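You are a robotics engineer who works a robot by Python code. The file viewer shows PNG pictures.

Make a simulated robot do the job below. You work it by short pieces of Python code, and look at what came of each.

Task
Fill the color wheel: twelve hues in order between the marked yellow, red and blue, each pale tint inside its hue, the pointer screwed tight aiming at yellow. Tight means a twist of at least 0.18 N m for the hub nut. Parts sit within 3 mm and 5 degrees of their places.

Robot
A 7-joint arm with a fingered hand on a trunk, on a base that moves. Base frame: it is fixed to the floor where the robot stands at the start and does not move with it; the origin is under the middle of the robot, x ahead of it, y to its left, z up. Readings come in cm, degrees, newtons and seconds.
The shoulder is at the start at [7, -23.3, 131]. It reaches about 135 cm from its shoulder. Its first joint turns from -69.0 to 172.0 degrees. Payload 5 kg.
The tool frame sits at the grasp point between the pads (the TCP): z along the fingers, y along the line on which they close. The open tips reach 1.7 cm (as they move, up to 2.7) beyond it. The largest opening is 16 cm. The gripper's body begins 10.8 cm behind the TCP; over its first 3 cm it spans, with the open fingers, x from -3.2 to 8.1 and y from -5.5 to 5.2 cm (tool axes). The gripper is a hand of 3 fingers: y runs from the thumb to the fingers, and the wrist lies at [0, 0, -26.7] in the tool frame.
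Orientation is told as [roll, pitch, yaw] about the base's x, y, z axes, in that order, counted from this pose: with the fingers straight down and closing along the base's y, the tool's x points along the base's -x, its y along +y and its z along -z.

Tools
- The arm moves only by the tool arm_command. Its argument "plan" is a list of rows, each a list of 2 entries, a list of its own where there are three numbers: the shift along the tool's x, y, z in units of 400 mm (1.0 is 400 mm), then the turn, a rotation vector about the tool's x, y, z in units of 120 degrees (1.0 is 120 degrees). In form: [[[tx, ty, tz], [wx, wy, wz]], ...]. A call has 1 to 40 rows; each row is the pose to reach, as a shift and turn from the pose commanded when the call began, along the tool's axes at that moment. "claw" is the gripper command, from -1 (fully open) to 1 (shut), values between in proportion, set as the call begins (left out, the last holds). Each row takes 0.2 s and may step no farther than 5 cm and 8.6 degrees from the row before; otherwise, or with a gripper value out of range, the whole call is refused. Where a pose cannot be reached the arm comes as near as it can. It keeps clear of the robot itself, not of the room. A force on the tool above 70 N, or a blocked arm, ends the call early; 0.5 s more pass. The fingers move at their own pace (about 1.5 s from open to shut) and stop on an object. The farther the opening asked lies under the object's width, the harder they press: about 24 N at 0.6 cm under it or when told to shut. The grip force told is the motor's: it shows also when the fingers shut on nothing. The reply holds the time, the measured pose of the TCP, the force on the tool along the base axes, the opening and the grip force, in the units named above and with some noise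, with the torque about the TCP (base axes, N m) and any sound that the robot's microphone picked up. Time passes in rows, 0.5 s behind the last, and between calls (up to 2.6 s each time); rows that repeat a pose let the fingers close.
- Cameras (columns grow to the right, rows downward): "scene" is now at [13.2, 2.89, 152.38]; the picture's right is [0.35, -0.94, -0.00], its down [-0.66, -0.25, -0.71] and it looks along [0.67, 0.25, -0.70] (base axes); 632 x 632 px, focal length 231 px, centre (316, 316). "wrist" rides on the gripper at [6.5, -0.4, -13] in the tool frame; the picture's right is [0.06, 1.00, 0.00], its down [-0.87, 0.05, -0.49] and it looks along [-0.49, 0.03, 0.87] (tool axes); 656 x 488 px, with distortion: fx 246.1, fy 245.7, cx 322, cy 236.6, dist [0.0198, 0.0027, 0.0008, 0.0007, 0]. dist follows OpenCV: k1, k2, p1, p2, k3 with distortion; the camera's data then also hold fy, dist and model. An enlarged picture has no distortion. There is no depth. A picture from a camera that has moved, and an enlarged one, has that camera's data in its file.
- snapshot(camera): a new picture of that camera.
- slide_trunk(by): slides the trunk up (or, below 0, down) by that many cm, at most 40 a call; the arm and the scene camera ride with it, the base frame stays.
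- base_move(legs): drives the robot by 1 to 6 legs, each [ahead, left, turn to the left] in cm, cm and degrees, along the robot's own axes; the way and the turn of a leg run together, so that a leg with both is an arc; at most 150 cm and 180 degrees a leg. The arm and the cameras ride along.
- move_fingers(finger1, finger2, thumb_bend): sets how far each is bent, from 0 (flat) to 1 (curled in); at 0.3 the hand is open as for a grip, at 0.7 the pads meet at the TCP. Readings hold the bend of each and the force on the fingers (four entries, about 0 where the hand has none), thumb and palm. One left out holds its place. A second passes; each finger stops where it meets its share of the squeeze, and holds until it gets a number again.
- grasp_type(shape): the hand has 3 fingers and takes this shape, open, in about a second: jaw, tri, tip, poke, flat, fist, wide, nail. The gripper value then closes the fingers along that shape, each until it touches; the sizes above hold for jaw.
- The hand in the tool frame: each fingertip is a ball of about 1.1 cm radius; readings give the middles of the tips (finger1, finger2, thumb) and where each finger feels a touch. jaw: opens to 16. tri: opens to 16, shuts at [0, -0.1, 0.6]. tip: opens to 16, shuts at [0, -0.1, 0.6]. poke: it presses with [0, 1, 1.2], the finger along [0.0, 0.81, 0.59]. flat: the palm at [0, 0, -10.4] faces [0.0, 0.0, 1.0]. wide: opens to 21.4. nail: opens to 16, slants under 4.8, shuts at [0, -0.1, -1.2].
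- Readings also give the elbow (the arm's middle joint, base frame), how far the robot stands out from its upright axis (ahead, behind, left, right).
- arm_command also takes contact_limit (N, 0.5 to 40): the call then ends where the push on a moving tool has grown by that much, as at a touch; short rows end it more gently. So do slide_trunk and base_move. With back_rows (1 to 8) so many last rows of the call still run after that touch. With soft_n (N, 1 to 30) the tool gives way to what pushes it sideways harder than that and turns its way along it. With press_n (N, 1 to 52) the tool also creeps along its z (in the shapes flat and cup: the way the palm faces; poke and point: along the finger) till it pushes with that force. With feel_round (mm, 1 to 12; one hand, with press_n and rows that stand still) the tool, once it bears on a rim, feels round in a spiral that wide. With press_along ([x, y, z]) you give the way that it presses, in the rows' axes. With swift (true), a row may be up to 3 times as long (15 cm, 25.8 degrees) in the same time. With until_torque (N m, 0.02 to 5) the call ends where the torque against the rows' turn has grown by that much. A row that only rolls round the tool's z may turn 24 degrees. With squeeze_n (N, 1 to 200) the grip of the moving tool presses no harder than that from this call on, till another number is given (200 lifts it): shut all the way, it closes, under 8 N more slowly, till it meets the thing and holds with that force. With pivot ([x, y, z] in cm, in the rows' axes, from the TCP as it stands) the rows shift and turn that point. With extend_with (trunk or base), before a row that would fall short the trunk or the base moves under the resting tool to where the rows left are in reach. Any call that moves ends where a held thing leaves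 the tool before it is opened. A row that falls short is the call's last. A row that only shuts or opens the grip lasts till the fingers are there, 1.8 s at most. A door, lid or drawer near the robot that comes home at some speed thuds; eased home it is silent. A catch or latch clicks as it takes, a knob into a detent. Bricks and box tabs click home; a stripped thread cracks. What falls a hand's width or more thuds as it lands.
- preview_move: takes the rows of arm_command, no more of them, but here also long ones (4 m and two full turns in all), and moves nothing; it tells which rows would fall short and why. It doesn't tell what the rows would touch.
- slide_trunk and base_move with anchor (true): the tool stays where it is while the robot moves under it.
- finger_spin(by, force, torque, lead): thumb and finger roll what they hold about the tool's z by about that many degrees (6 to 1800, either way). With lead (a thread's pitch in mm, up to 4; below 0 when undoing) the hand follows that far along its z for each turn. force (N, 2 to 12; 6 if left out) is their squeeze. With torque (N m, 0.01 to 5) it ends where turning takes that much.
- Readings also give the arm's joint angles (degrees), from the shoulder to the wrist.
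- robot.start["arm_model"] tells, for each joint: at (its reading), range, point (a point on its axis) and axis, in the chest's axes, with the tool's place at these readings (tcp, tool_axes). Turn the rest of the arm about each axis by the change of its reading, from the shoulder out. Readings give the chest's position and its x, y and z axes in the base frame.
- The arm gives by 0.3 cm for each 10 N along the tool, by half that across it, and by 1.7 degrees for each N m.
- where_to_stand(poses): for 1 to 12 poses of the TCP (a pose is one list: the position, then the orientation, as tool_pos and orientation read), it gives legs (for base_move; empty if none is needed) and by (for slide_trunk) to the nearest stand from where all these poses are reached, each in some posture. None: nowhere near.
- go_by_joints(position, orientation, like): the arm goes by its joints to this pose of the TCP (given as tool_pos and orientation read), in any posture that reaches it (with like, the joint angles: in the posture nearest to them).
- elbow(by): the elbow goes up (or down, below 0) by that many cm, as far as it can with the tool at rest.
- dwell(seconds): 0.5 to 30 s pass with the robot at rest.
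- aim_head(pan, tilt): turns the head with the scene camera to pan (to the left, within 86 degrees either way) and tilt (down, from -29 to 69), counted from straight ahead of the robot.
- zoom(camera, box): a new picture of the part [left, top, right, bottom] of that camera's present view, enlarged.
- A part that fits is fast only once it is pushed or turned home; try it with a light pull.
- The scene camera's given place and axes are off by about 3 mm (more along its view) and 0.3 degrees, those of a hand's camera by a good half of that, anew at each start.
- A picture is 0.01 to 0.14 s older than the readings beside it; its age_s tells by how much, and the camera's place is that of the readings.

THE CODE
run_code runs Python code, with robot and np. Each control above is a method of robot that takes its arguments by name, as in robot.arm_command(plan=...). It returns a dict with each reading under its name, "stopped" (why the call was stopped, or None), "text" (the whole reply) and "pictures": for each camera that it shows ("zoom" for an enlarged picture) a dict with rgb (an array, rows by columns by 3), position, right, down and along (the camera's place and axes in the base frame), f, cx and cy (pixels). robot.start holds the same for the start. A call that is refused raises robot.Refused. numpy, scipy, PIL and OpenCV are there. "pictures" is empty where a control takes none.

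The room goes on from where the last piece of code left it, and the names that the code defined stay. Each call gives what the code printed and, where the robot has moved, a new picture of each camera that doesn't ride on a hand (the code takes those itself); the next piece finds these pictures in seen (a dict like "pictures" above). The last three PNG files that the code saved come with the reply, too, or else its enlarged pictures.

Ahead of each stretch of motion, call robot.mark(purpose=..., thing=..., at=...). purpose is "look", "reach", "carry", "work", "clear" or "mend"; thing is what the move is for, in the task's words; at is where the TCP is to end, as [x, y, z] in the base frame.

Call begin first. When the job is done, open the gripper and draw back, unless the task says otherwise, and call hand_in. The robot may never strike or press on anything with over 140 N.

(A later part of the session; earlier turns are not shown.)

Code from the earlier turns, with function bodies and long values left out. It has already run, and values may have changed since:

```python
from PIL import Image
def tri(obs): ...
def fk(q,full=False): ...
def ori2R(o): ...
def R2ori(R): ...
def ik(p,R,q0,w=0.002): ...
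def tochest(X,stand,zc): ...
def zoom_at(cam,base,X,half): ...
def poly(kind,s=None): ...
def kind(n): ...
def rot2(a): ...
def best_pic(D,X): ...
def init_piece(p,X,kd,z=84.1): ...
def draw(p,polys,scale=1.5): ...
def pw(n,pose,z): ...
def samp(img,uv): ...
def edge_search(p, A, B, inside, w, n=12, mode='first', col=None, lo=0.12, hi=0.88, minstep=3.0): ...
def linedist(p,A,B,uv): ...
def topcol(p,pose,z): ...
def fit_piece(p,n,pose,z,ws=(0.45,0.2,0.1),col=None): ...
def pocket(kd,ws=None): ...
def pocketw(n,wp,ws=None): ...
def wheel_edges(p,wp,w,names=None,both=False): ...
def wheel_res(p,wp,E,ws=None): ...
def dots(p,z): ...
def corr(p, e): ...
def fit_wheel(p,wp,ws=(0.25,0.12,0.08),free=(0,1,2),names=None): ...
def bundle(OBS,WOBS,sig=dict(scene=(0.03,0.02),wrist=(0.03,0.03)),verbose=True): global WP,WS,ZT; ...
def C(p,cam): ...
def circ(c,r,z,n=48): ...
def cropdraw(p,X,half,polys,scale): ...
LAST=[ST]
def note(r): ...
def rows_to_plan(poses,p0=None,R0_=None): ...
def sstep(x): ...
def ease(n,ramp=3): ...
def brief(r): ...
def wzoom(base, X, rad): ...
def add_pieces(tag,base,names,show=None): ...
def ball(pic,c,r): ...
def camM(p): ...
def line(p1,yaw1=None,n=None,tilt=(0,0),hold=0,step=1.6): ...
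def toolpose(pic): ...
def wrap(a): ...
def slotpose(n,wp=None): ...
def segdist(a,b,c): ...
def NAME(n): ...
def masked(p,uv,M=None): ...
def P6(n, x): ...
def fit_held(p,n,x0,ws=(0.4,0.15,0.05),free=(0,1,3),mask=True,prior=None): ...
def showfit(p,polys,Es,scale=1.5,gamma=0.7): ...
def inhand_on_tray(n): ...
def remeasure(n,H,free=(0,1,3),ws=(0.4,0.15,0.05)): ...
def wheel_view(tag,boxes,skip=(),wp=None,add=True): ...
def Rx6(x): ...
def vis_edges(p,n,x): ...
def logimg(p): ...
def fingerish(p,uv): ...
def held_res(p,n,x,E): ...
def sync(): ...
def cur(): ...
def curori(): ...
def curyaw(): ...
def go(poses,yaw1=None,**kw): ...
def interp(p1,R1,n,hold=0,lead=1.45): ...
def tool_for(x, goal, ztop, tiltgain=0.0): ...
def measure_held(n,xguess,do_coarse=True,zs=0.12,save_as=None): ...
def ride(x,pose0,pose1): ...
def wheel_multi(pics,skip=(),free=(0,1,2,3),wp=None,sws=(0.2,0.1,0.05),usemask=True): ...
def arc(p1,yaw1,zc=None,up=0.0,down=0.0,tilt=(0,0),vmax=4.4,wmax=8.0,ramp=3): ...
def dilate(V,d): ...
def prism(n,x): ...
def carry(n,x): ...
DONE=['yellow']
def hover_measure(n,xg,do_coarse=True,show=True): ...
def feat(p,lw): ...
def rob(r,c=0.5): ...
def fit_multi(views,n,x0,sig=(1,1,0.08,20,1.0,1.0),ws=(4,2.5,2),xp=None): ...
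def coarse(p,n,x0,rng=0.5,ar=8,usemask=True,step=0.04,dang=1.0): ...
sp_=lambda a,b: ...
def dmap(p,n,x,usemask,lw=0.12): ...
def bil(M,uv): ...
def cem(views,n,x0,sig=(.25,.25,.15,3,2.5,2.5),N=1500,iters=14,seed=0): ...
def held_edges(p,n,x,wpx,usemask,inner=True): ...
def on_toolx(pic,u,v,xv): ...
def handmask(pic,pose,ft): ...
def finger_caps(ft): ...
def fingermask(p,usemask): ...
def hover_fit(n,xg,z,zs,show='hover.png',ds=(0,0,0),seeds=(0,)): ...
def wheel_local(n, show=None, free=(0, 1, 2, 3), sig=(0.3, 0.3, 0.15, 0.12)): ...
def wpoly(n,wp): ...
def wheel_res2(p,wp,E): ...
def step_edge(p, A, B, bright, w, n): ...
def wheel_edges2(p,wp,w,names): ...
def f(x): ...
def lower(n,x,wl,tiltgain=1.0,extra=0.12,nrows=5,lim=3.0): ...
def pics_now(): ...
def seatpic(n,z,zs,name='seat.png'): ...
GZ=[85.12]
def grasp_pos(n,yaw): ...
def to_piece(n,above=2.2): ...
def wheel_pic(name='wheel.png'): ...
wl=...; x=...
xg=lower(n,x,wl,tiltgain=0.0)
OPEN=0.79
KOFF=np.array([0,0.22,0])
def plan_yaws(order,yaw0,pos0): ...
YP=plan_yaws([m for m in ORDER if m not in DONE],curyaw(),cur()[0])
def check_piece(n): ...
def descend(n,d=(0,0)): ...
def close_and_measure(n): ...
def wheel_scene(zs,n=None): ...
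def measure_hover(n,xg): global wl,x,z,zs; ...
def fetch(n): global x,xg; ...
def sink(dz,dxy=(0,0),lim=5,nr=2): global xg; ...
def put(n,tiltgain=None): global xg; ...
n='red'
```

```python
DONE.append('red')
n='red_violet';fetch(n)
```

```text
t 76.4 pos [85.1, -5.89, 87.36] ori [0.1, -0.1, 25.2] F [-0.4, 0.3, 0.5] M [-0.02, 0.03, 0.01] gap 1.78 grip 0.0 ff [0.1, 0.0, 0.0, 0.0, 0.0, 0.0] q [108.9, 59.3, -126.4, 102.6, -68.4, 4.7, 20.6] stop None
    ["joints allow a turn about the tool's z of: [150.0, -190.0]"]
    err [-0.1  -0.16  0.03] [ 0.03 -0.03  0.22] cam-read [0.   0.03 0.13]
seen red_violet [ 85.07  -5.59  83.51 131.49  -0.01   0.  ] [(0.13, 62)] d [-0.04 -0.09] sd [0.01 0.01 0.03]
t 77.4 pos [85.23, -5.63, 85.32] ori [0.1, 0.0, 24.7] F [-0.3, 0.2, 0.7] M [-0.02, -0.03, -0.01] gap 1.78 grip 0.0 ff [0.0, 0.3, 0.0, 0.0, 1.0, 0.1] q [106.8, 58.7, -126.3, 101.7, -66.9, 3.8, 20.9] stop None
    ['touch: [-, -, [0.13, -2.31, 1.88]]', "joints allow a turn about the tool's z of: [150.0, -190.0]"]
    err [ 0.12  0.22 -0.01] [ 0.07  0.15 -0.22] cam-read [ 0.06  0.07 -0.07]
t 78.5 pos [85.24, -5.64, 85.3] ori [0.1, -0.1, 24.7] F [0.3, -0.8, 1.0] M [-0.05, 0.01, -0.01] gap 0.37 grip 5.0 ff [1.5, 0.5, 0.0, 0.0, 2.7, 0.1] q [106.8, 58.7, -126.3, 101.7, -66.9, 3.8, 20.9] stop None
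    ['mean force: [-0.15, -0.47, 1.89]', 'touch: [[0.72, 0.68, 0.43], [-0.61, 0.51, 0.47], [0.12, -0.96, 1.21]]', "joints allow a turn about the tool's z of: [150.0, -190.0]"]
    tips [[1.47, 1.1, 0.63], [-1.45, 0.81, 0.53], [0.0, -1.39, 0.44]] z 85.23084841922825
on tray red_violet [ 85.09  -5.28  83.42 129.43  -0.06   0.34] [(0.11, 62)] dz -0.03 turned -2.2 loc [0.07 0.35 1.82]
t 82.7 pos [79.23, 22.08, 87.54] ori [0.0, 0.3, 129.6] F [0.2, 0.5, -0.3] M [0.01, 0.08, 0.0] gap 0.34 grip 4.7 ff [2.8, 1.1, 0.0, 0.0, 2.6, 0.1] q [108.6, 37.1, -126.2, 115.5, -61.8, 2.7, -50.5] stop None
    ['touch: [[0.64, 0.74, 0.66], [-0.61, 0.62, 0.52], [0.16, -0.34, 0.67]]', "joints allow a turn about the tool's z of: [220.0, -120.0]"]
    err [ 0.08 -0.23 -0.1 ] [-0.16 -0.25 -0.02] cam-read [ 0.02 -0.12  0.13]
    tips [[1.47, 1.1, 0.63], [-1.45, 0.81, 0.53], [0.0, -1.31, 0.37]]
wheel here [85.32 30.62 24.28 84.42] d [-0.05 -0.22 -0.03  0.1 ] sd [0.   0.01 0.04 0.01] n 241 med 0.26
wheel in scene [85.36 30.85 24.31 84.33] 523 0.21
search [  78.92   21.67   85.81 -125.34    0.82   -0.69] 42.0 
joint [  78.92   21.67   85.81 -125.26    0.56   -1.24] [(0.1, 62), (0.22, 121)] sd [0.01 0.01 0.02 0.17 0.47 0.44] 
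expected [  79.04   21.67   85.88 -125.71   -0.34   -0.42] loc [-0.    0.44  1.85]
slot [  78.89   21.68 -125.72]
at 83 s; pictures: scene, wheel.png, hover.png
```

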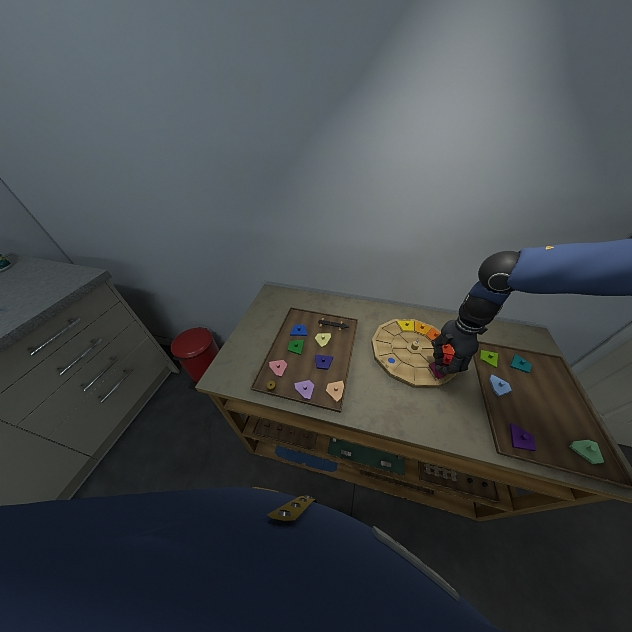

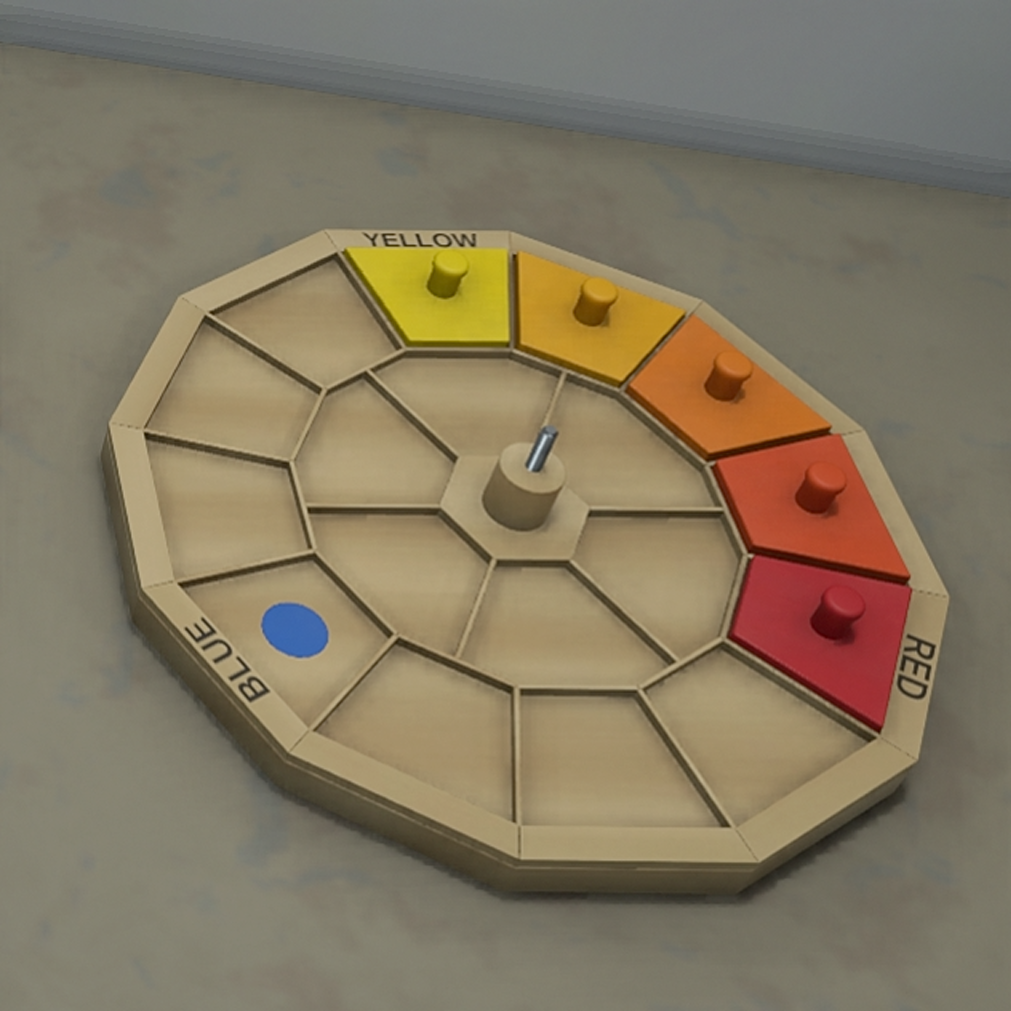

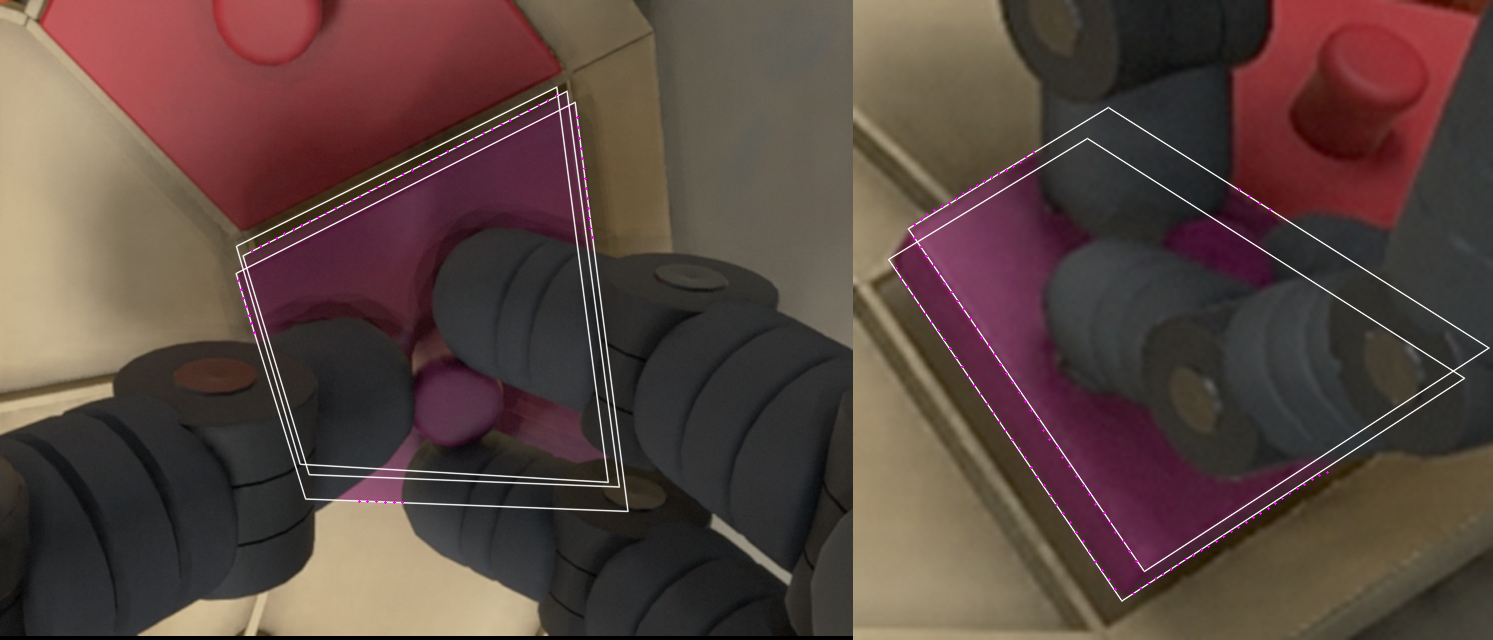

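```python
def descend(n,d=(0,0)):
    yw=YP[n][0];g=grasp_pos(n,yw)+np.r_[d,0];p0,_=cur();R1=ori2R([0,0,yw])
    g[2]=p0[2]+85.24-(0.75*LAST[0]['tool_pos'][2]+0.25*(p0[2]-0.07))
    ps=[(np.r_[g[:2],p0[2]+s*(g[2]-p0[2])],R1) for s in (0.35,0.75,0.94,1)]
    return go(ps)
def step(nxt):
    global n
    h=put(n);r=LAST[0]
    if h>0.17 or r['stopped'] or np.linalg.norm(r['contact_force'])>7: print('LOOK');return
    DONE.append(n);print('== seated',n)
    if nxt: n=nxt;fetch(n)
step('violet')
```

```text
t 84.2 pos [79.07, 21.92, 86.56] ori [0.0, 0.1, 129.2] F [0.8, 0.8, 0.4] M [0.02, -0.01, -0.01] gap 0.34 grip 5.1 ff [3.2, 1.2, 0.0, 0.1, 3.0, 0.1] q [107.6, 37.1, -126.3, 115.1, -61.5, 1.9, -50.3] stop None
    ['touch: [[0.79, 0.7, 0.78], [-0.62, 0.59, 0.52], [0.12, -0.35, 0.45]]', "joints allow a turn about the tool's z of: [220.0, -120.0]"]
    err [0.02 0.2  0.04] [ 0.12  0.02 -0.08] cam-read [0.16 0.23 0.02]
expected [  78.91   21.88   84.73 -125.8     0.66   -1.22] slot [  78.89   21.68 -125.72] top above seat 0.0 touch [[0.79, 0.7, 0.78], [-0.62, 0.59, 0.52], [0.12, -0.35, 0.45]]
== seated red_violet
t 89.3 pos [66.83, -1.31, 87.48] ori [0.0, 0.2, 20.3] F [0.2, 0.3, 0.3] M [0.02, -0.01, -0.03] gap 1.66 grip 0.1 ff [0.1, 0.1, 0.0, 0.0, 0.0, 0.1] q [113.7, 68.5, -130.2, 128.2, -71.0, -4.3, 40.4] stop None
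    ["joints allow a turn about the tool's z of: [130.0, -210.0]"]
    err [-0.05 -0.18  0.08] [-0.12  0.37  0.27] cam-read [ 0.04 -0.13  0.06]
seen violet [66.86 -1.15 83.51 89.85 -0.    0.01] [(0.19, 67)] d [ 0.01 -0.09] sd [0.01 0.01 0.04]
t 90.4 pos [66.87, -1.2, 85.26] ori [0.0, -0.2, 19.7] F [1.5, -0.4, 2.2] M [-0.09, -0.01, 0.05] gap 1.67 grip 0.0 ff [0.0, 0.0, 0.0, 0.1, 2.8, 0.0] q [107.2, 69.1, -126.0, 127.2, -70.5, -7.3, 39.8] stop None
    ['touch: [-, -, [0.26, -2.29, 1.85]]', "joints allow a turn about the tool's z of: [130.0, -210.0]"]
    err [-0.1   0.08  0.1 ] [ 0.   -0.08 -0.17] cam-read [-0.04 -0.06  0.14]
t 91.5 pos [66.87, -1.17, 85.24] ori [0.0, -0.1, 19.7] F [0.4, -1.0, 1.8] M [-0.04, -0.01, 0.0] gap 0.2 grip 4.8 ff [1.3, 1.1, 0.0, 0.0, 3.8, 0.0] q [107.3, 69.1, -126.0, 127.2, -70.5, -7.3, 39.8] stop None
    ['mean force: [0.12, -0.54, 3.3]', 'touch: [[0.74, 0.54, 0.71], [-0.72, 0.45, 0.6], [0.16, -1.21, 1.39]]', "joints allow a turn about the tool's z of: [130.0, -210.0]"]
    tips [[1.51, 0.92, 0.56], [-1.48, 0.84, 0.58], [-0.04, -1.44, 0.47]] z 85.38777143959734
on tray violet [66.78 -0.93 83.49 89.72 -0.12  0.14] [(0.07, 67)] dz 0.05 turned -0.5 loc [-0.05  0.29  1.89]
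t 96.0 pos [75.6, 26.25, 87.82] ori [-0.4, 0.1, 134.5] F [0.8, -0.5, 0.8] M [-0.01, -0.03, -0.02] gap 0.01 grip 3.3 ff [2.2, 2.5, 0.0, 0.0, 2.4, 0.1] q [105.5, 35.3, -121.0, 119.1, -64.9, 0.2, -49.4] stop None
    ['touch: [[0.64, 0.71, 0.6], [-0.68, 0.66, 0.52], [-0.07, -0.23, 0.59]]', "joints allow a turn about the tool's z of: [220.0, -120.0]"]
    err [ 0.16 -0.08 -0.01] [ 0.12 -0.33  0.04] cam-read [0.14 0.14 0.09]
    tips [[1.51, 0.92, 0.56], [-1.45, 1.0, 0.58], [-0.04, -1.22, 0.55]]
wheel here [85.24 30.84 24.27 84.39] d [-0.13  0.   -0.05  0.06] sd [0.   0.   0.03 0.01] n 355 med 0.27
wheel in scene [85.37 30.85 24.33 84.33] 448 0.2
search [  75.32   26.05   85.94 -158.76   -0.62   -0.05] 43.9 
joint [  75.31   26.04   85.97 -158.77   -0.95   -0.32] [(0.22, 64), (0.65, 133)] sd [0.01 0.01 0.02 0.22 0.41 0.47] 
expected [  75.51   26.23   85.97 -155.64    0.01   -0.56] loc [-0.06  0.56  1.94]
slot [  75.2    26.32 -155.73]
at 96 s; pictures: scene, seat.png, wheel.png, hover.png
```

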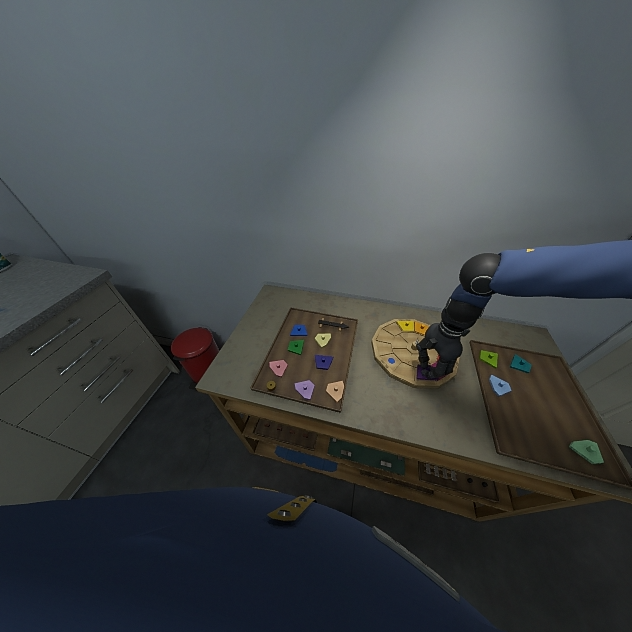

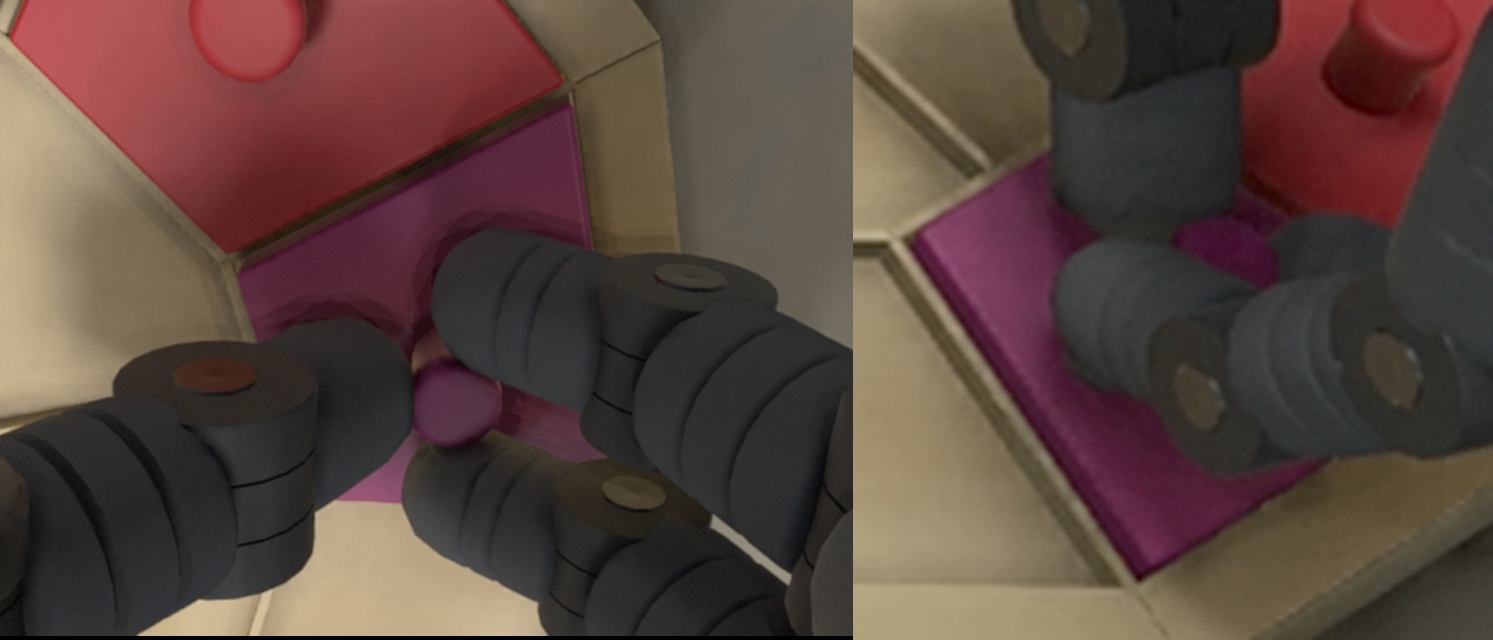

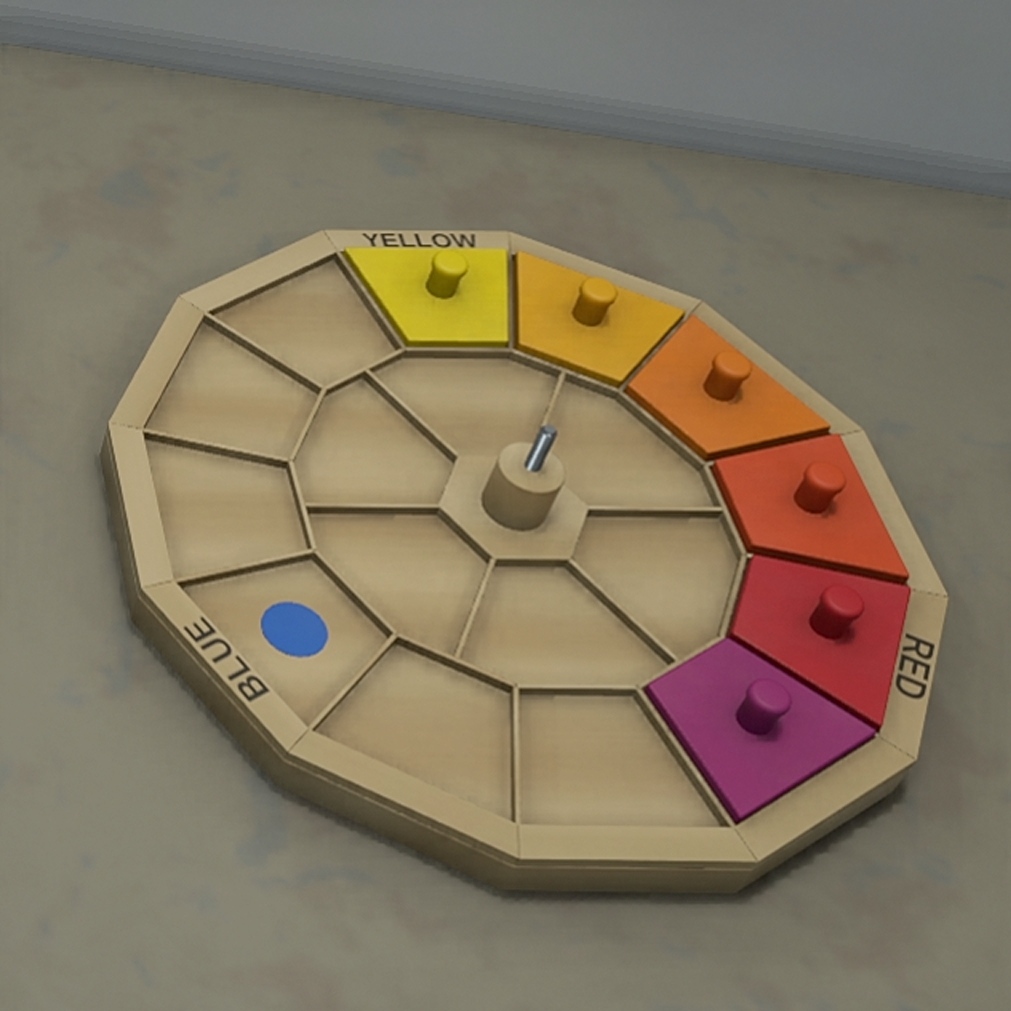

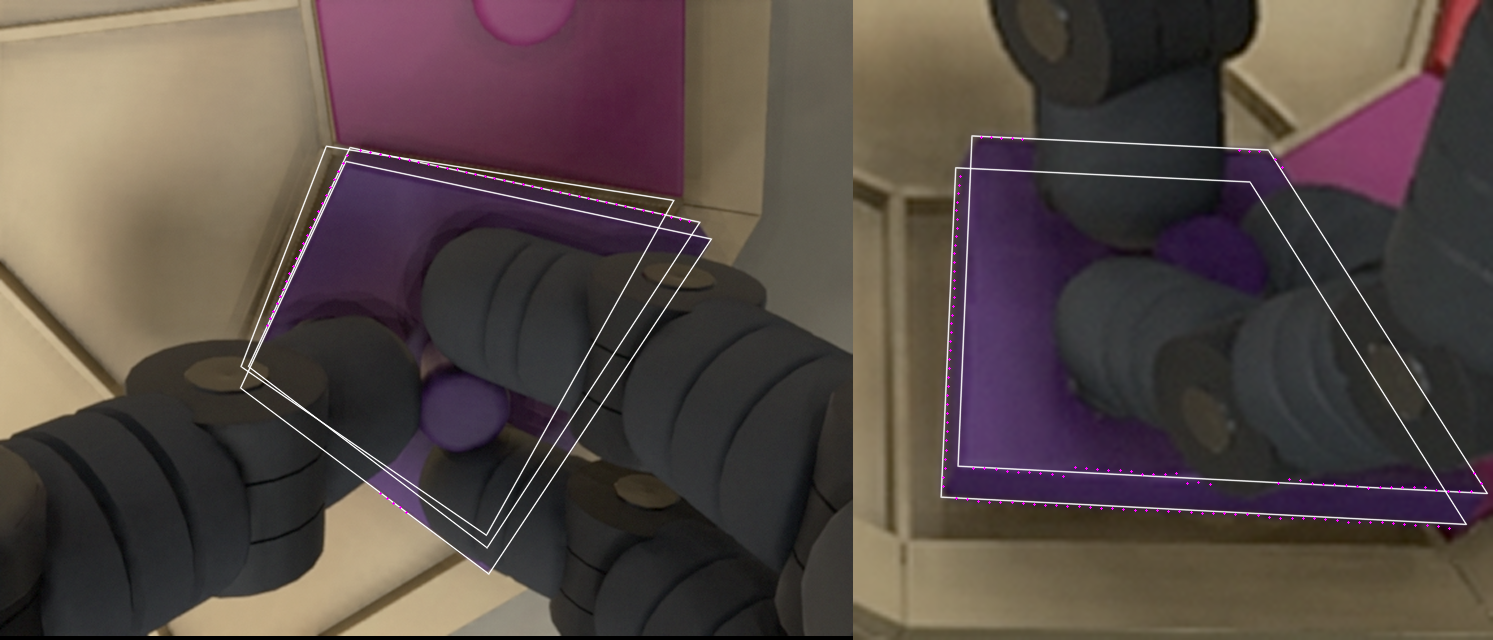

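```python
step('blue_violet')
```

```text
t 97.3 pos [75.61, 26.55, 86.44] ori [-0.2, 0.4, 137.4] F [-1.1, -0.8, 2.1] M [0.06, 0.0, 0.03] gap 0.01 grip 4.2 ff [3.4, 3.1, 0.0, 0.0, 4.5, 0.0] q [104.5, 34.6, -121.4, 118.6, -64.5, -0.8, -52.1] stop None
    ['touch: [[0.73, 0.7, 0.57], [-0.75, 0.72, 0.54], [-0.23, -0.73, 1.19]]', "joints allow a turn about the tool's z of: [220.0, -120.0]"]
    err [-0.05  0.01  0.08] [-0.42 -0.07  0.  ] cam-read [-0.04  0.16  0.24]
expected [  75.16   26.31   84.73 -155.73   -1.35   -0.44] slot [  75.2    26.32 -155.73] top above seat 0.04 touch [[0.73, 0.7, 0.57], [-0.75, 0.72, 0.54], [-0.23, -0.73, 1.19]]
== seated violet
t 102.2 pos [66.64, 58.86, 87.29] ori [0.1, 0.2, 35.0] F [-0.3, 0.3, 0.6] M [-0.02, -0.01, -0.02] gap 1.63 grip 0.1 ff [0.1, 0.1, 0.1, 0.0, 0.0, 0.0] q [98.0, 3.3, -108.6, 108.3, -70.4, 1.9, 73.8] stop None
    ["joints allow a turn about the tool's z of: [100.0, -260.0]"]
    err [-0.09  0.07 -0.06] [-0.04  0.29 -0.08] cam-read [-0.1  -0.12  0.11]
seen blue_violet [66.43 58.86 83.44 17.29 -0.   -0.  ] [(0.19, 65)] d [-0.07  0.01] sd [0.01 0.01 0.05]
t 103.4 pos [66.56, 58.62, 85.4] ori [0.2, -0.3, 34.9] F [-0.3, 0.3, 0.1] M [-0.01, -0.03, 0.02] gap 1.63 grip 0.0 ff [0.0, 0.0, 0.1, 0.1, 0.0, 0.1] q [96.8, 3.1, -110.2, 107.9, -69.0, 0.0, 73.5] stop None
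    ["joints allow a turn about the tool's z of: [100.0, -260.0]"]
    err [ 0.11 -0.08  0.1 ] [ 0.1  -0.12 -0.09] cam-read [ 0.12 -0.03  0.04]
t 104.7 pos [66.55, 58.62, 85.4] ori [0.1, -0.3, 34.9] F [-0.9, -0.1, -0.5] M [-0.01, 0.02, -0.01] gap 0.0 grip 5.0 ff [4.7, 4.7, 0.1, 0.0, 4.6, 0.0] q [96.8, 3.1, -110.2, 107.9, -69.0, 0.0, 73.5] stop None
    ['mean force: [0.02, -0.15, 0.19]', 'touch: [[0.71, 0.78, 0.65], [-0.75, 0.64, 0.61], [0.01, -0.02, 0.64]]', "joints allow a turn about the tool's z of: [100.0, -260.0]"]
    tips [[1.62, 0.98, 0.62], [-1.54, 0.96, 0.65], [-0.01, -1.02, 0.53]] z 85.43692246031824
on tray blue_violet [66.28 59.32 83.44 15.94  0.26  0.12] [(0.11, 37)] dz -0.0 turned -1.5 loc [-0.08  0.82  2.  ]
t 110.4 pos [74.3, 32.76, 87.8] ori [-0.2, 0.0, -166.7] F [-0.6, 0.3, -0.1] M [-0.01, 0.01, -0.02] gap 0.0 grip 4.9 ff [0.0, 0.0, 0.0, 0.0, 0.1, 0.0] q [109.6, 26.0, -126.5, 118.7, -57.8, 2.8, -100.7] stop None
    ["joints allow a turn about the tool's z of: [270.0, -70.0]"]
    err [ 0.12 -0.02 -0.04] [ 0.23  0.11 -0.08] cam-read [ 0.13 -0.03  0.13]
    tips [[1.43, 0.63, 0.47], [-1.45, 0.6, 0.65], [0.0, -0.77, 0.42]]
wheel here [85.28 30.63 24.22 84.43] d [-0.08 -0.21 -0.09  0.11] sd [0.   0.   0.03 0.01] n 390 med 0.27
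wheel in scene [85.36 30.85 24.33 84.33] 254 0.15
search [ 74.45  31.77  85.53 174.37  -0.22  -1.27] 29.8 
joint [ 74.47  31.74  85.49 174.67   0.73  -2.28] [(0.44, 42), (0.2, 120)] sd [0.01 0.01 0.04 0.27 0.77 1.45] 
expected [ 74.53  31.92  85.94 174.23  -0.01  -0.05] loc [-0.18  0.98  2.44]
slot [  74.33   31.74 -185.78]
at 110 s; pictures: scene, seat.png, wheel.png, hover.png
```

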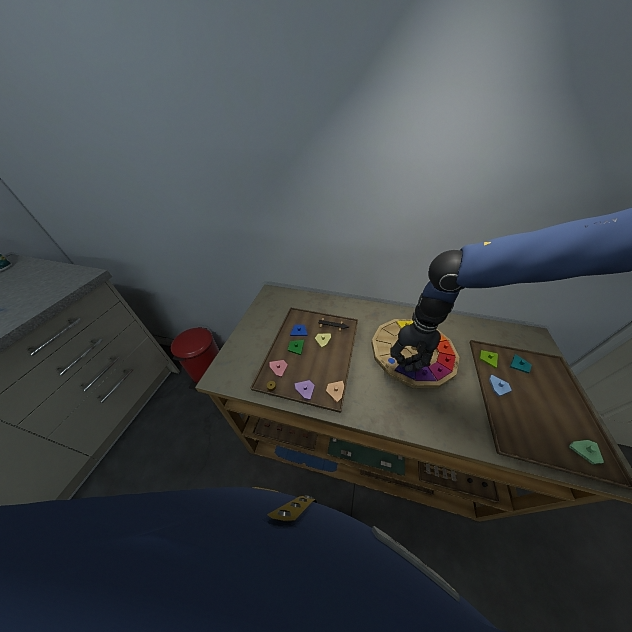

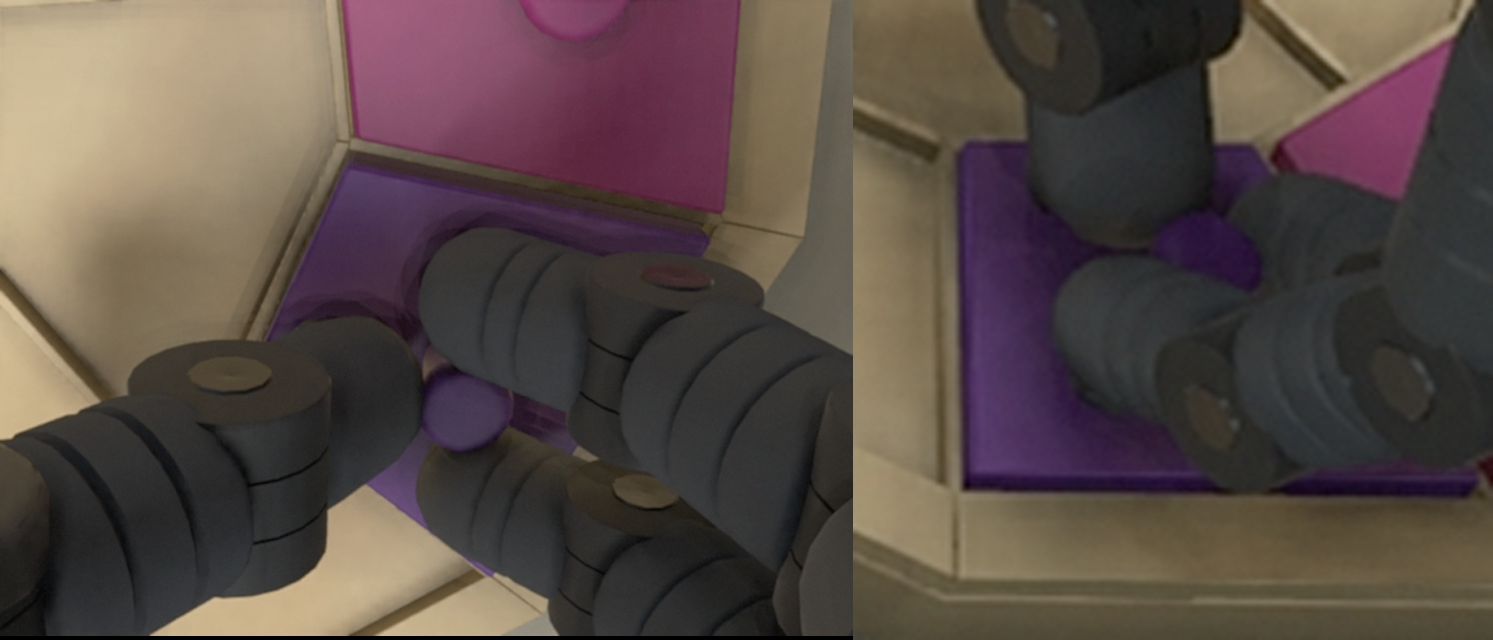

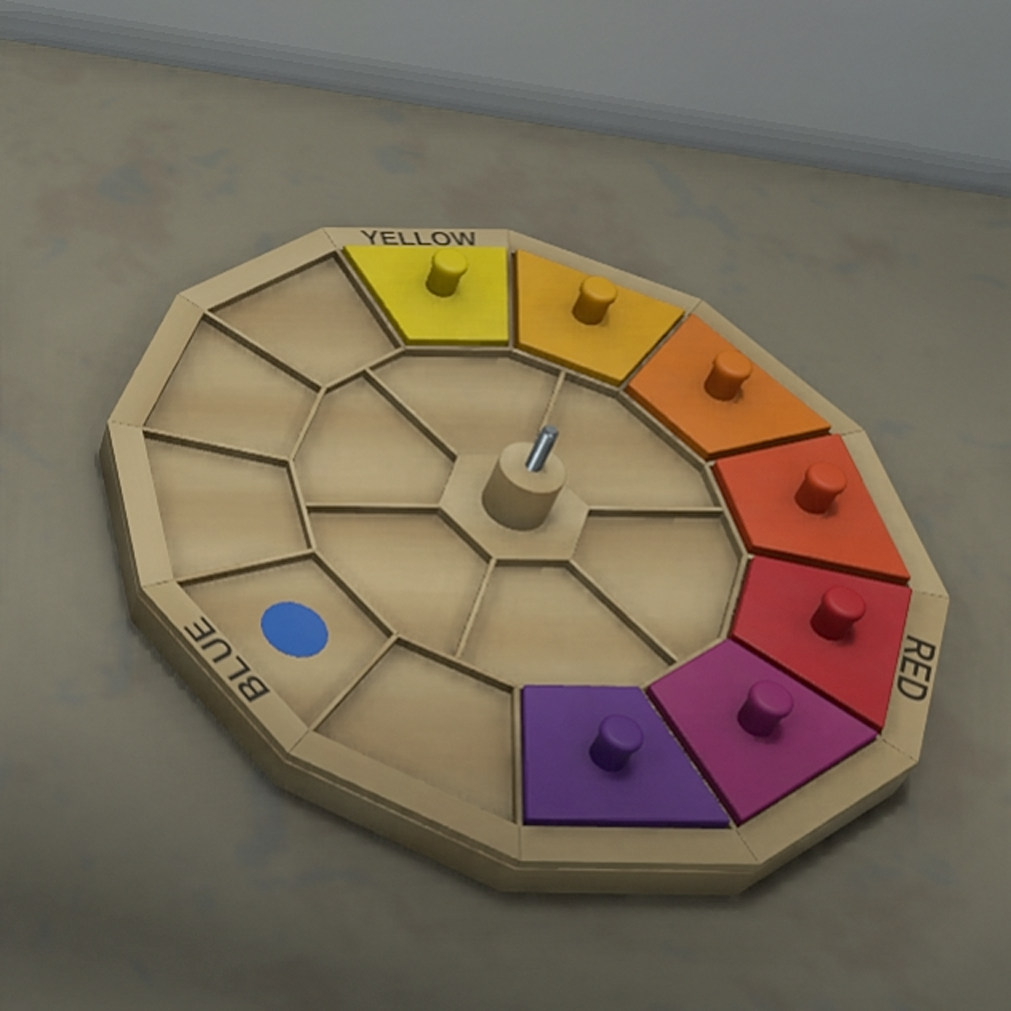

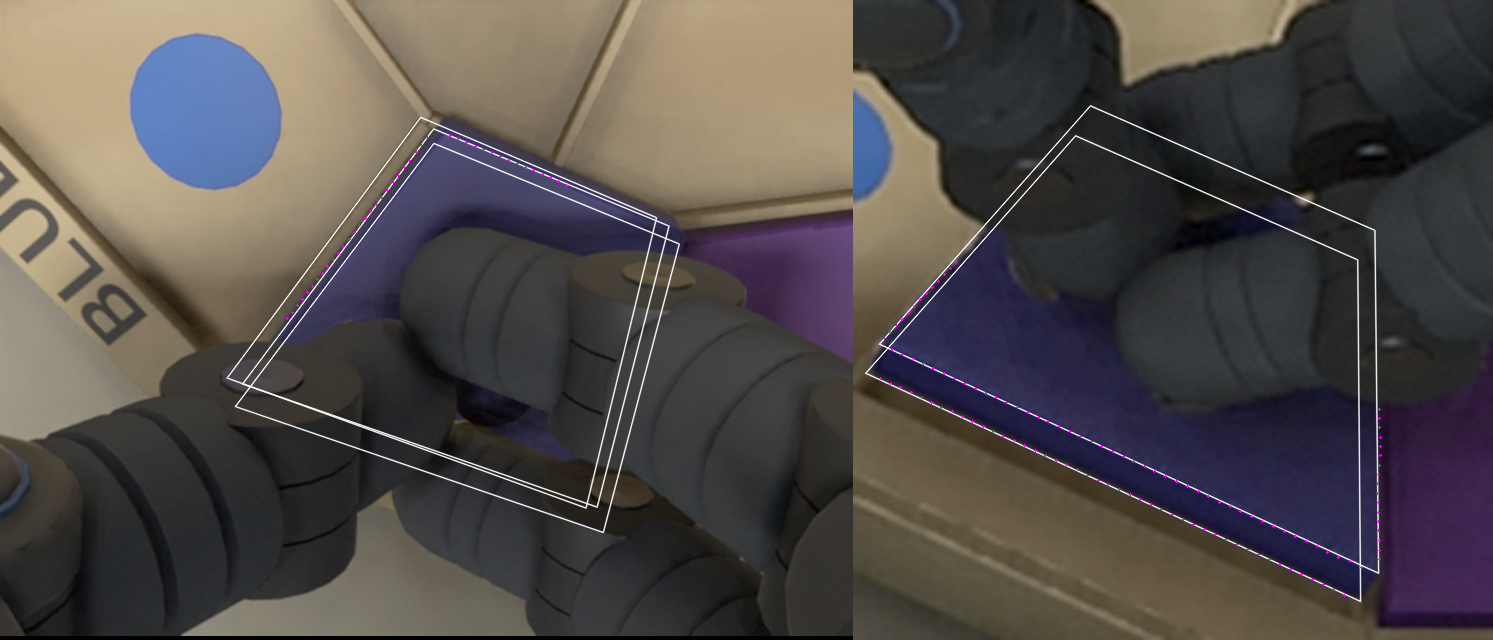

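```python
z,zs=pics_now();w2=wheel_scene(zs,n);ds=np.r_[wl[:2]-w2[:2],wl[3]-w2[3]]
pc=C(z,'wrist');psc=C(zs,'scene');psc['position']=psc['position']+ds;psc['hm']=handmask(psc,cur(),LAST[0]['fingertips'])
Image.fromarray(showfit(pc,[],[],2,0.6)).save('a.png')
x=hover_fit(n,np.array([74.65,31.7,85.25,174.5,0,0]),z,zs,ds=ds,seeds=(0,1));print(slotpose(n,wl),wl)
Image.fromarray(cropdraw(psc,x[:3],90,[],5)).save('b.png')
```

```text
wheel in scene [85.36 30.85 24.33 84.33] 254 0.15
search [ 74.61  31.68  85.25 173.35  -0.71   0.82] 32.2 
joint [ 74.67  31.65  85.19 173.44  -0.52  -1.2 ] [(0.14, 31), (0.19, 125)] sd [0.04 0.02 0.07 0.35 0.76 1.11] 
expected [ 74.65  31.7   85.25 174.5    0.     0.  ] loc [-0.01  1.12  2.74]
[  74.33   31.74 -185.78] [85.28 30.63 24.22 84.43]
at 110 s; pictures: a.png, hover.png, b.png
```

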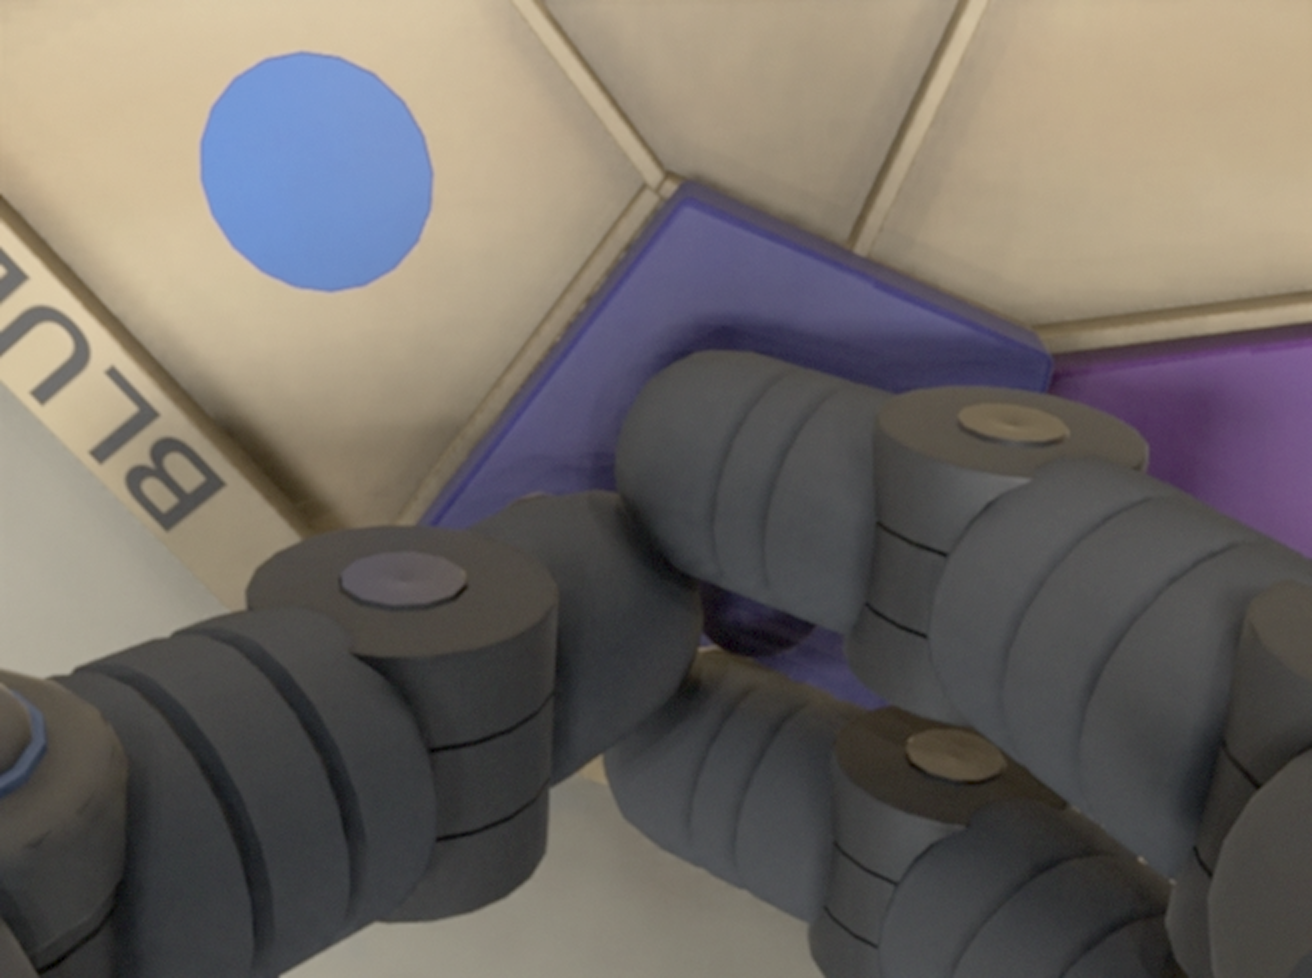

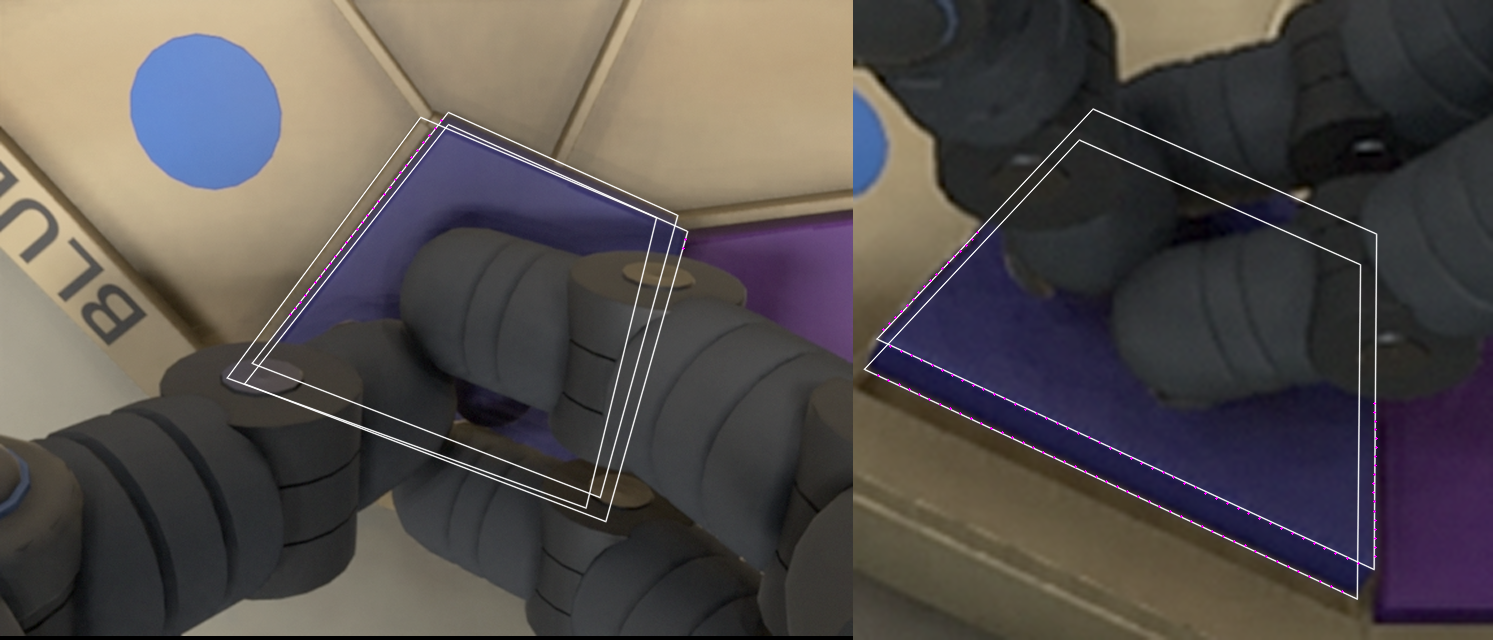

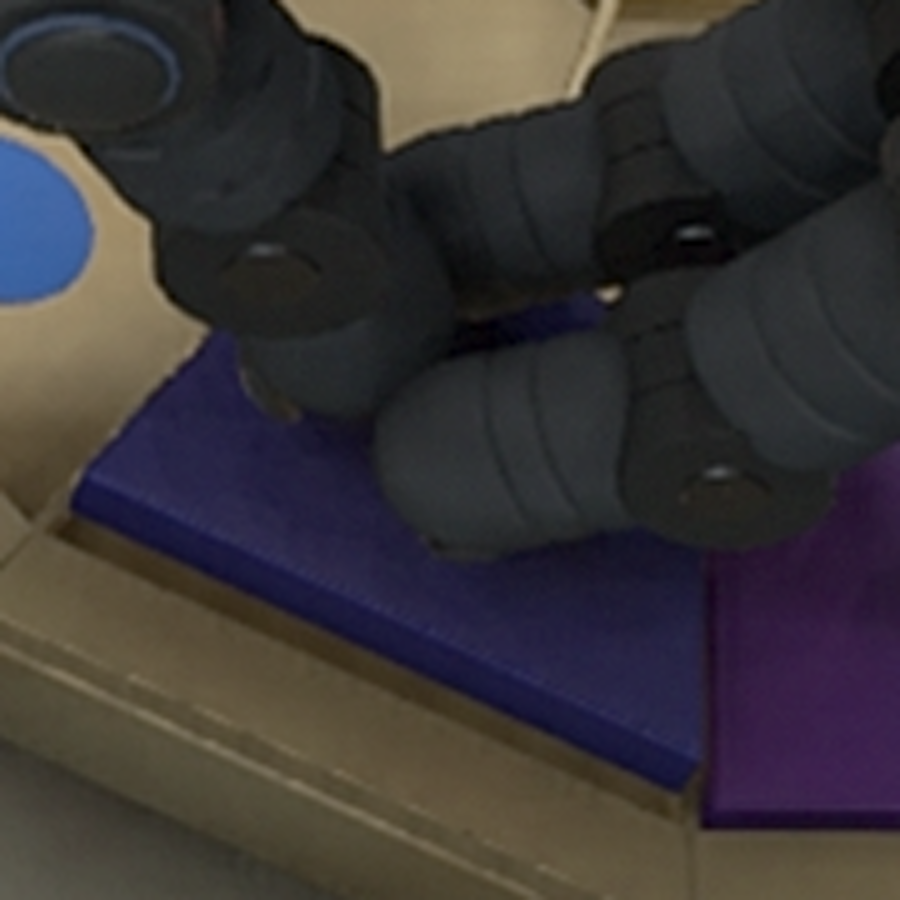

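```python
p0,Ra=cur();xl=np.array([74.63,31.66,85.22,174.0,0,0])
g=np.r_[xl[:2],xl[2]+1.80]-Ra@KOFF
robot.mark(purpose='mend',thing=NAME(n),at=[float(v) for v in g])
ps=[(p0,Ra),(np.r_[p0[:2]+0.7*(g-p0)[:2],p0[2]],Ra),(np.r_[g[:2],p0[2]-0.3],Ra),(g+[0,0,0.15],Ra),(g,Ra)]
r=go(ps,claw=OPEN)
r=note(robot.arm_command(plan=[[[0,0,0],[0,0,0]]]*3,claw=1,squeeze_n=4));sync();brief(r);print(r['fingertips'])
xg=np.r_[(cur()[0]+cur()[1]@[0,.5,1.85]),174,0,0]
measure_hover(n,xg)
```

```text
t 112.3 pos [74.5, 31.96, 86.98] ori [-0.1, 0.1, -166.8] F [0.6, 0.6, 3.8] M [0.0, -0.04, -0.02] gap 1.69 grip 0.0 ff [1.9, 0.5, 0.0, 0.0, 0.9, 0.1] q [109.1, 26.6, -127.0, 118.6, -57.6, 2.0, -101.5] stop None
    ['touch: [[1.87, 1.67, 1.82], [-0.92, 1.8, 1.78], [0.65, -2.25, 1.93]]', "joints allow a turn about the tool's z of: [280.0, -70.0]"]
    err [0.07 0.01 0.17] [-0.05 -0.24  0.1 ] cam-read [ 0.15 -0.08  0.21]
t 113.4 pos [74.51, 31.91, 86.98] ori [-0.1, 0.1, -166.8] F [0.7, -1.0, 4.2] M [-0.01, -0.07, -0.02] gap 0.08 grip 3.6 ff [4.5, 2.2, 0.1, 0.1, 1.4, 0.1] q [109.1, 26.7, -127.0, 118.6, -57.6, 2.0, -101.5] stop None
    ['mean force: [-0.17, -0.5, 3.89]', 'touch: [[1.68, 0.73, 1.39], [-0.86, 0.59, 1.21], [0.09, -0.5, 0.69]]', "joints allow a turn about the tool's z of: [280.0, -70.0]"]
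[[1.47, 0.94, 0.54], [-1.5, 0.81, 0.66], [-0.07, -1.52, 0.45]]
wheel here [85.32 30.58 24.33 84.35] d [-0.05 -0.26  0.02  0.02] sd [0.   0.   0.03 0.01] n 384 med 0.25
wheel in scene [85.36 30.84 24.33 84.33] 271 0.16
search [ 74.69  31.41  85.24 174.48  -1.94  -1.78] 31.3 
joint [ 74.71  31.39  85.2  174.26  -1.74  -1.77] [(0.14, 28), (0.21, 119)] sd [0.05 0.02 0.07 0.31 0.77 0.58] 
expected [ 74.73  31.31  85.25 174.     0.     0.  ] loc [-0.    0.41  1.9 ]
slot [  74.36   31.67 -185.67]
at 113 s; pictures: scene, hover.png
```

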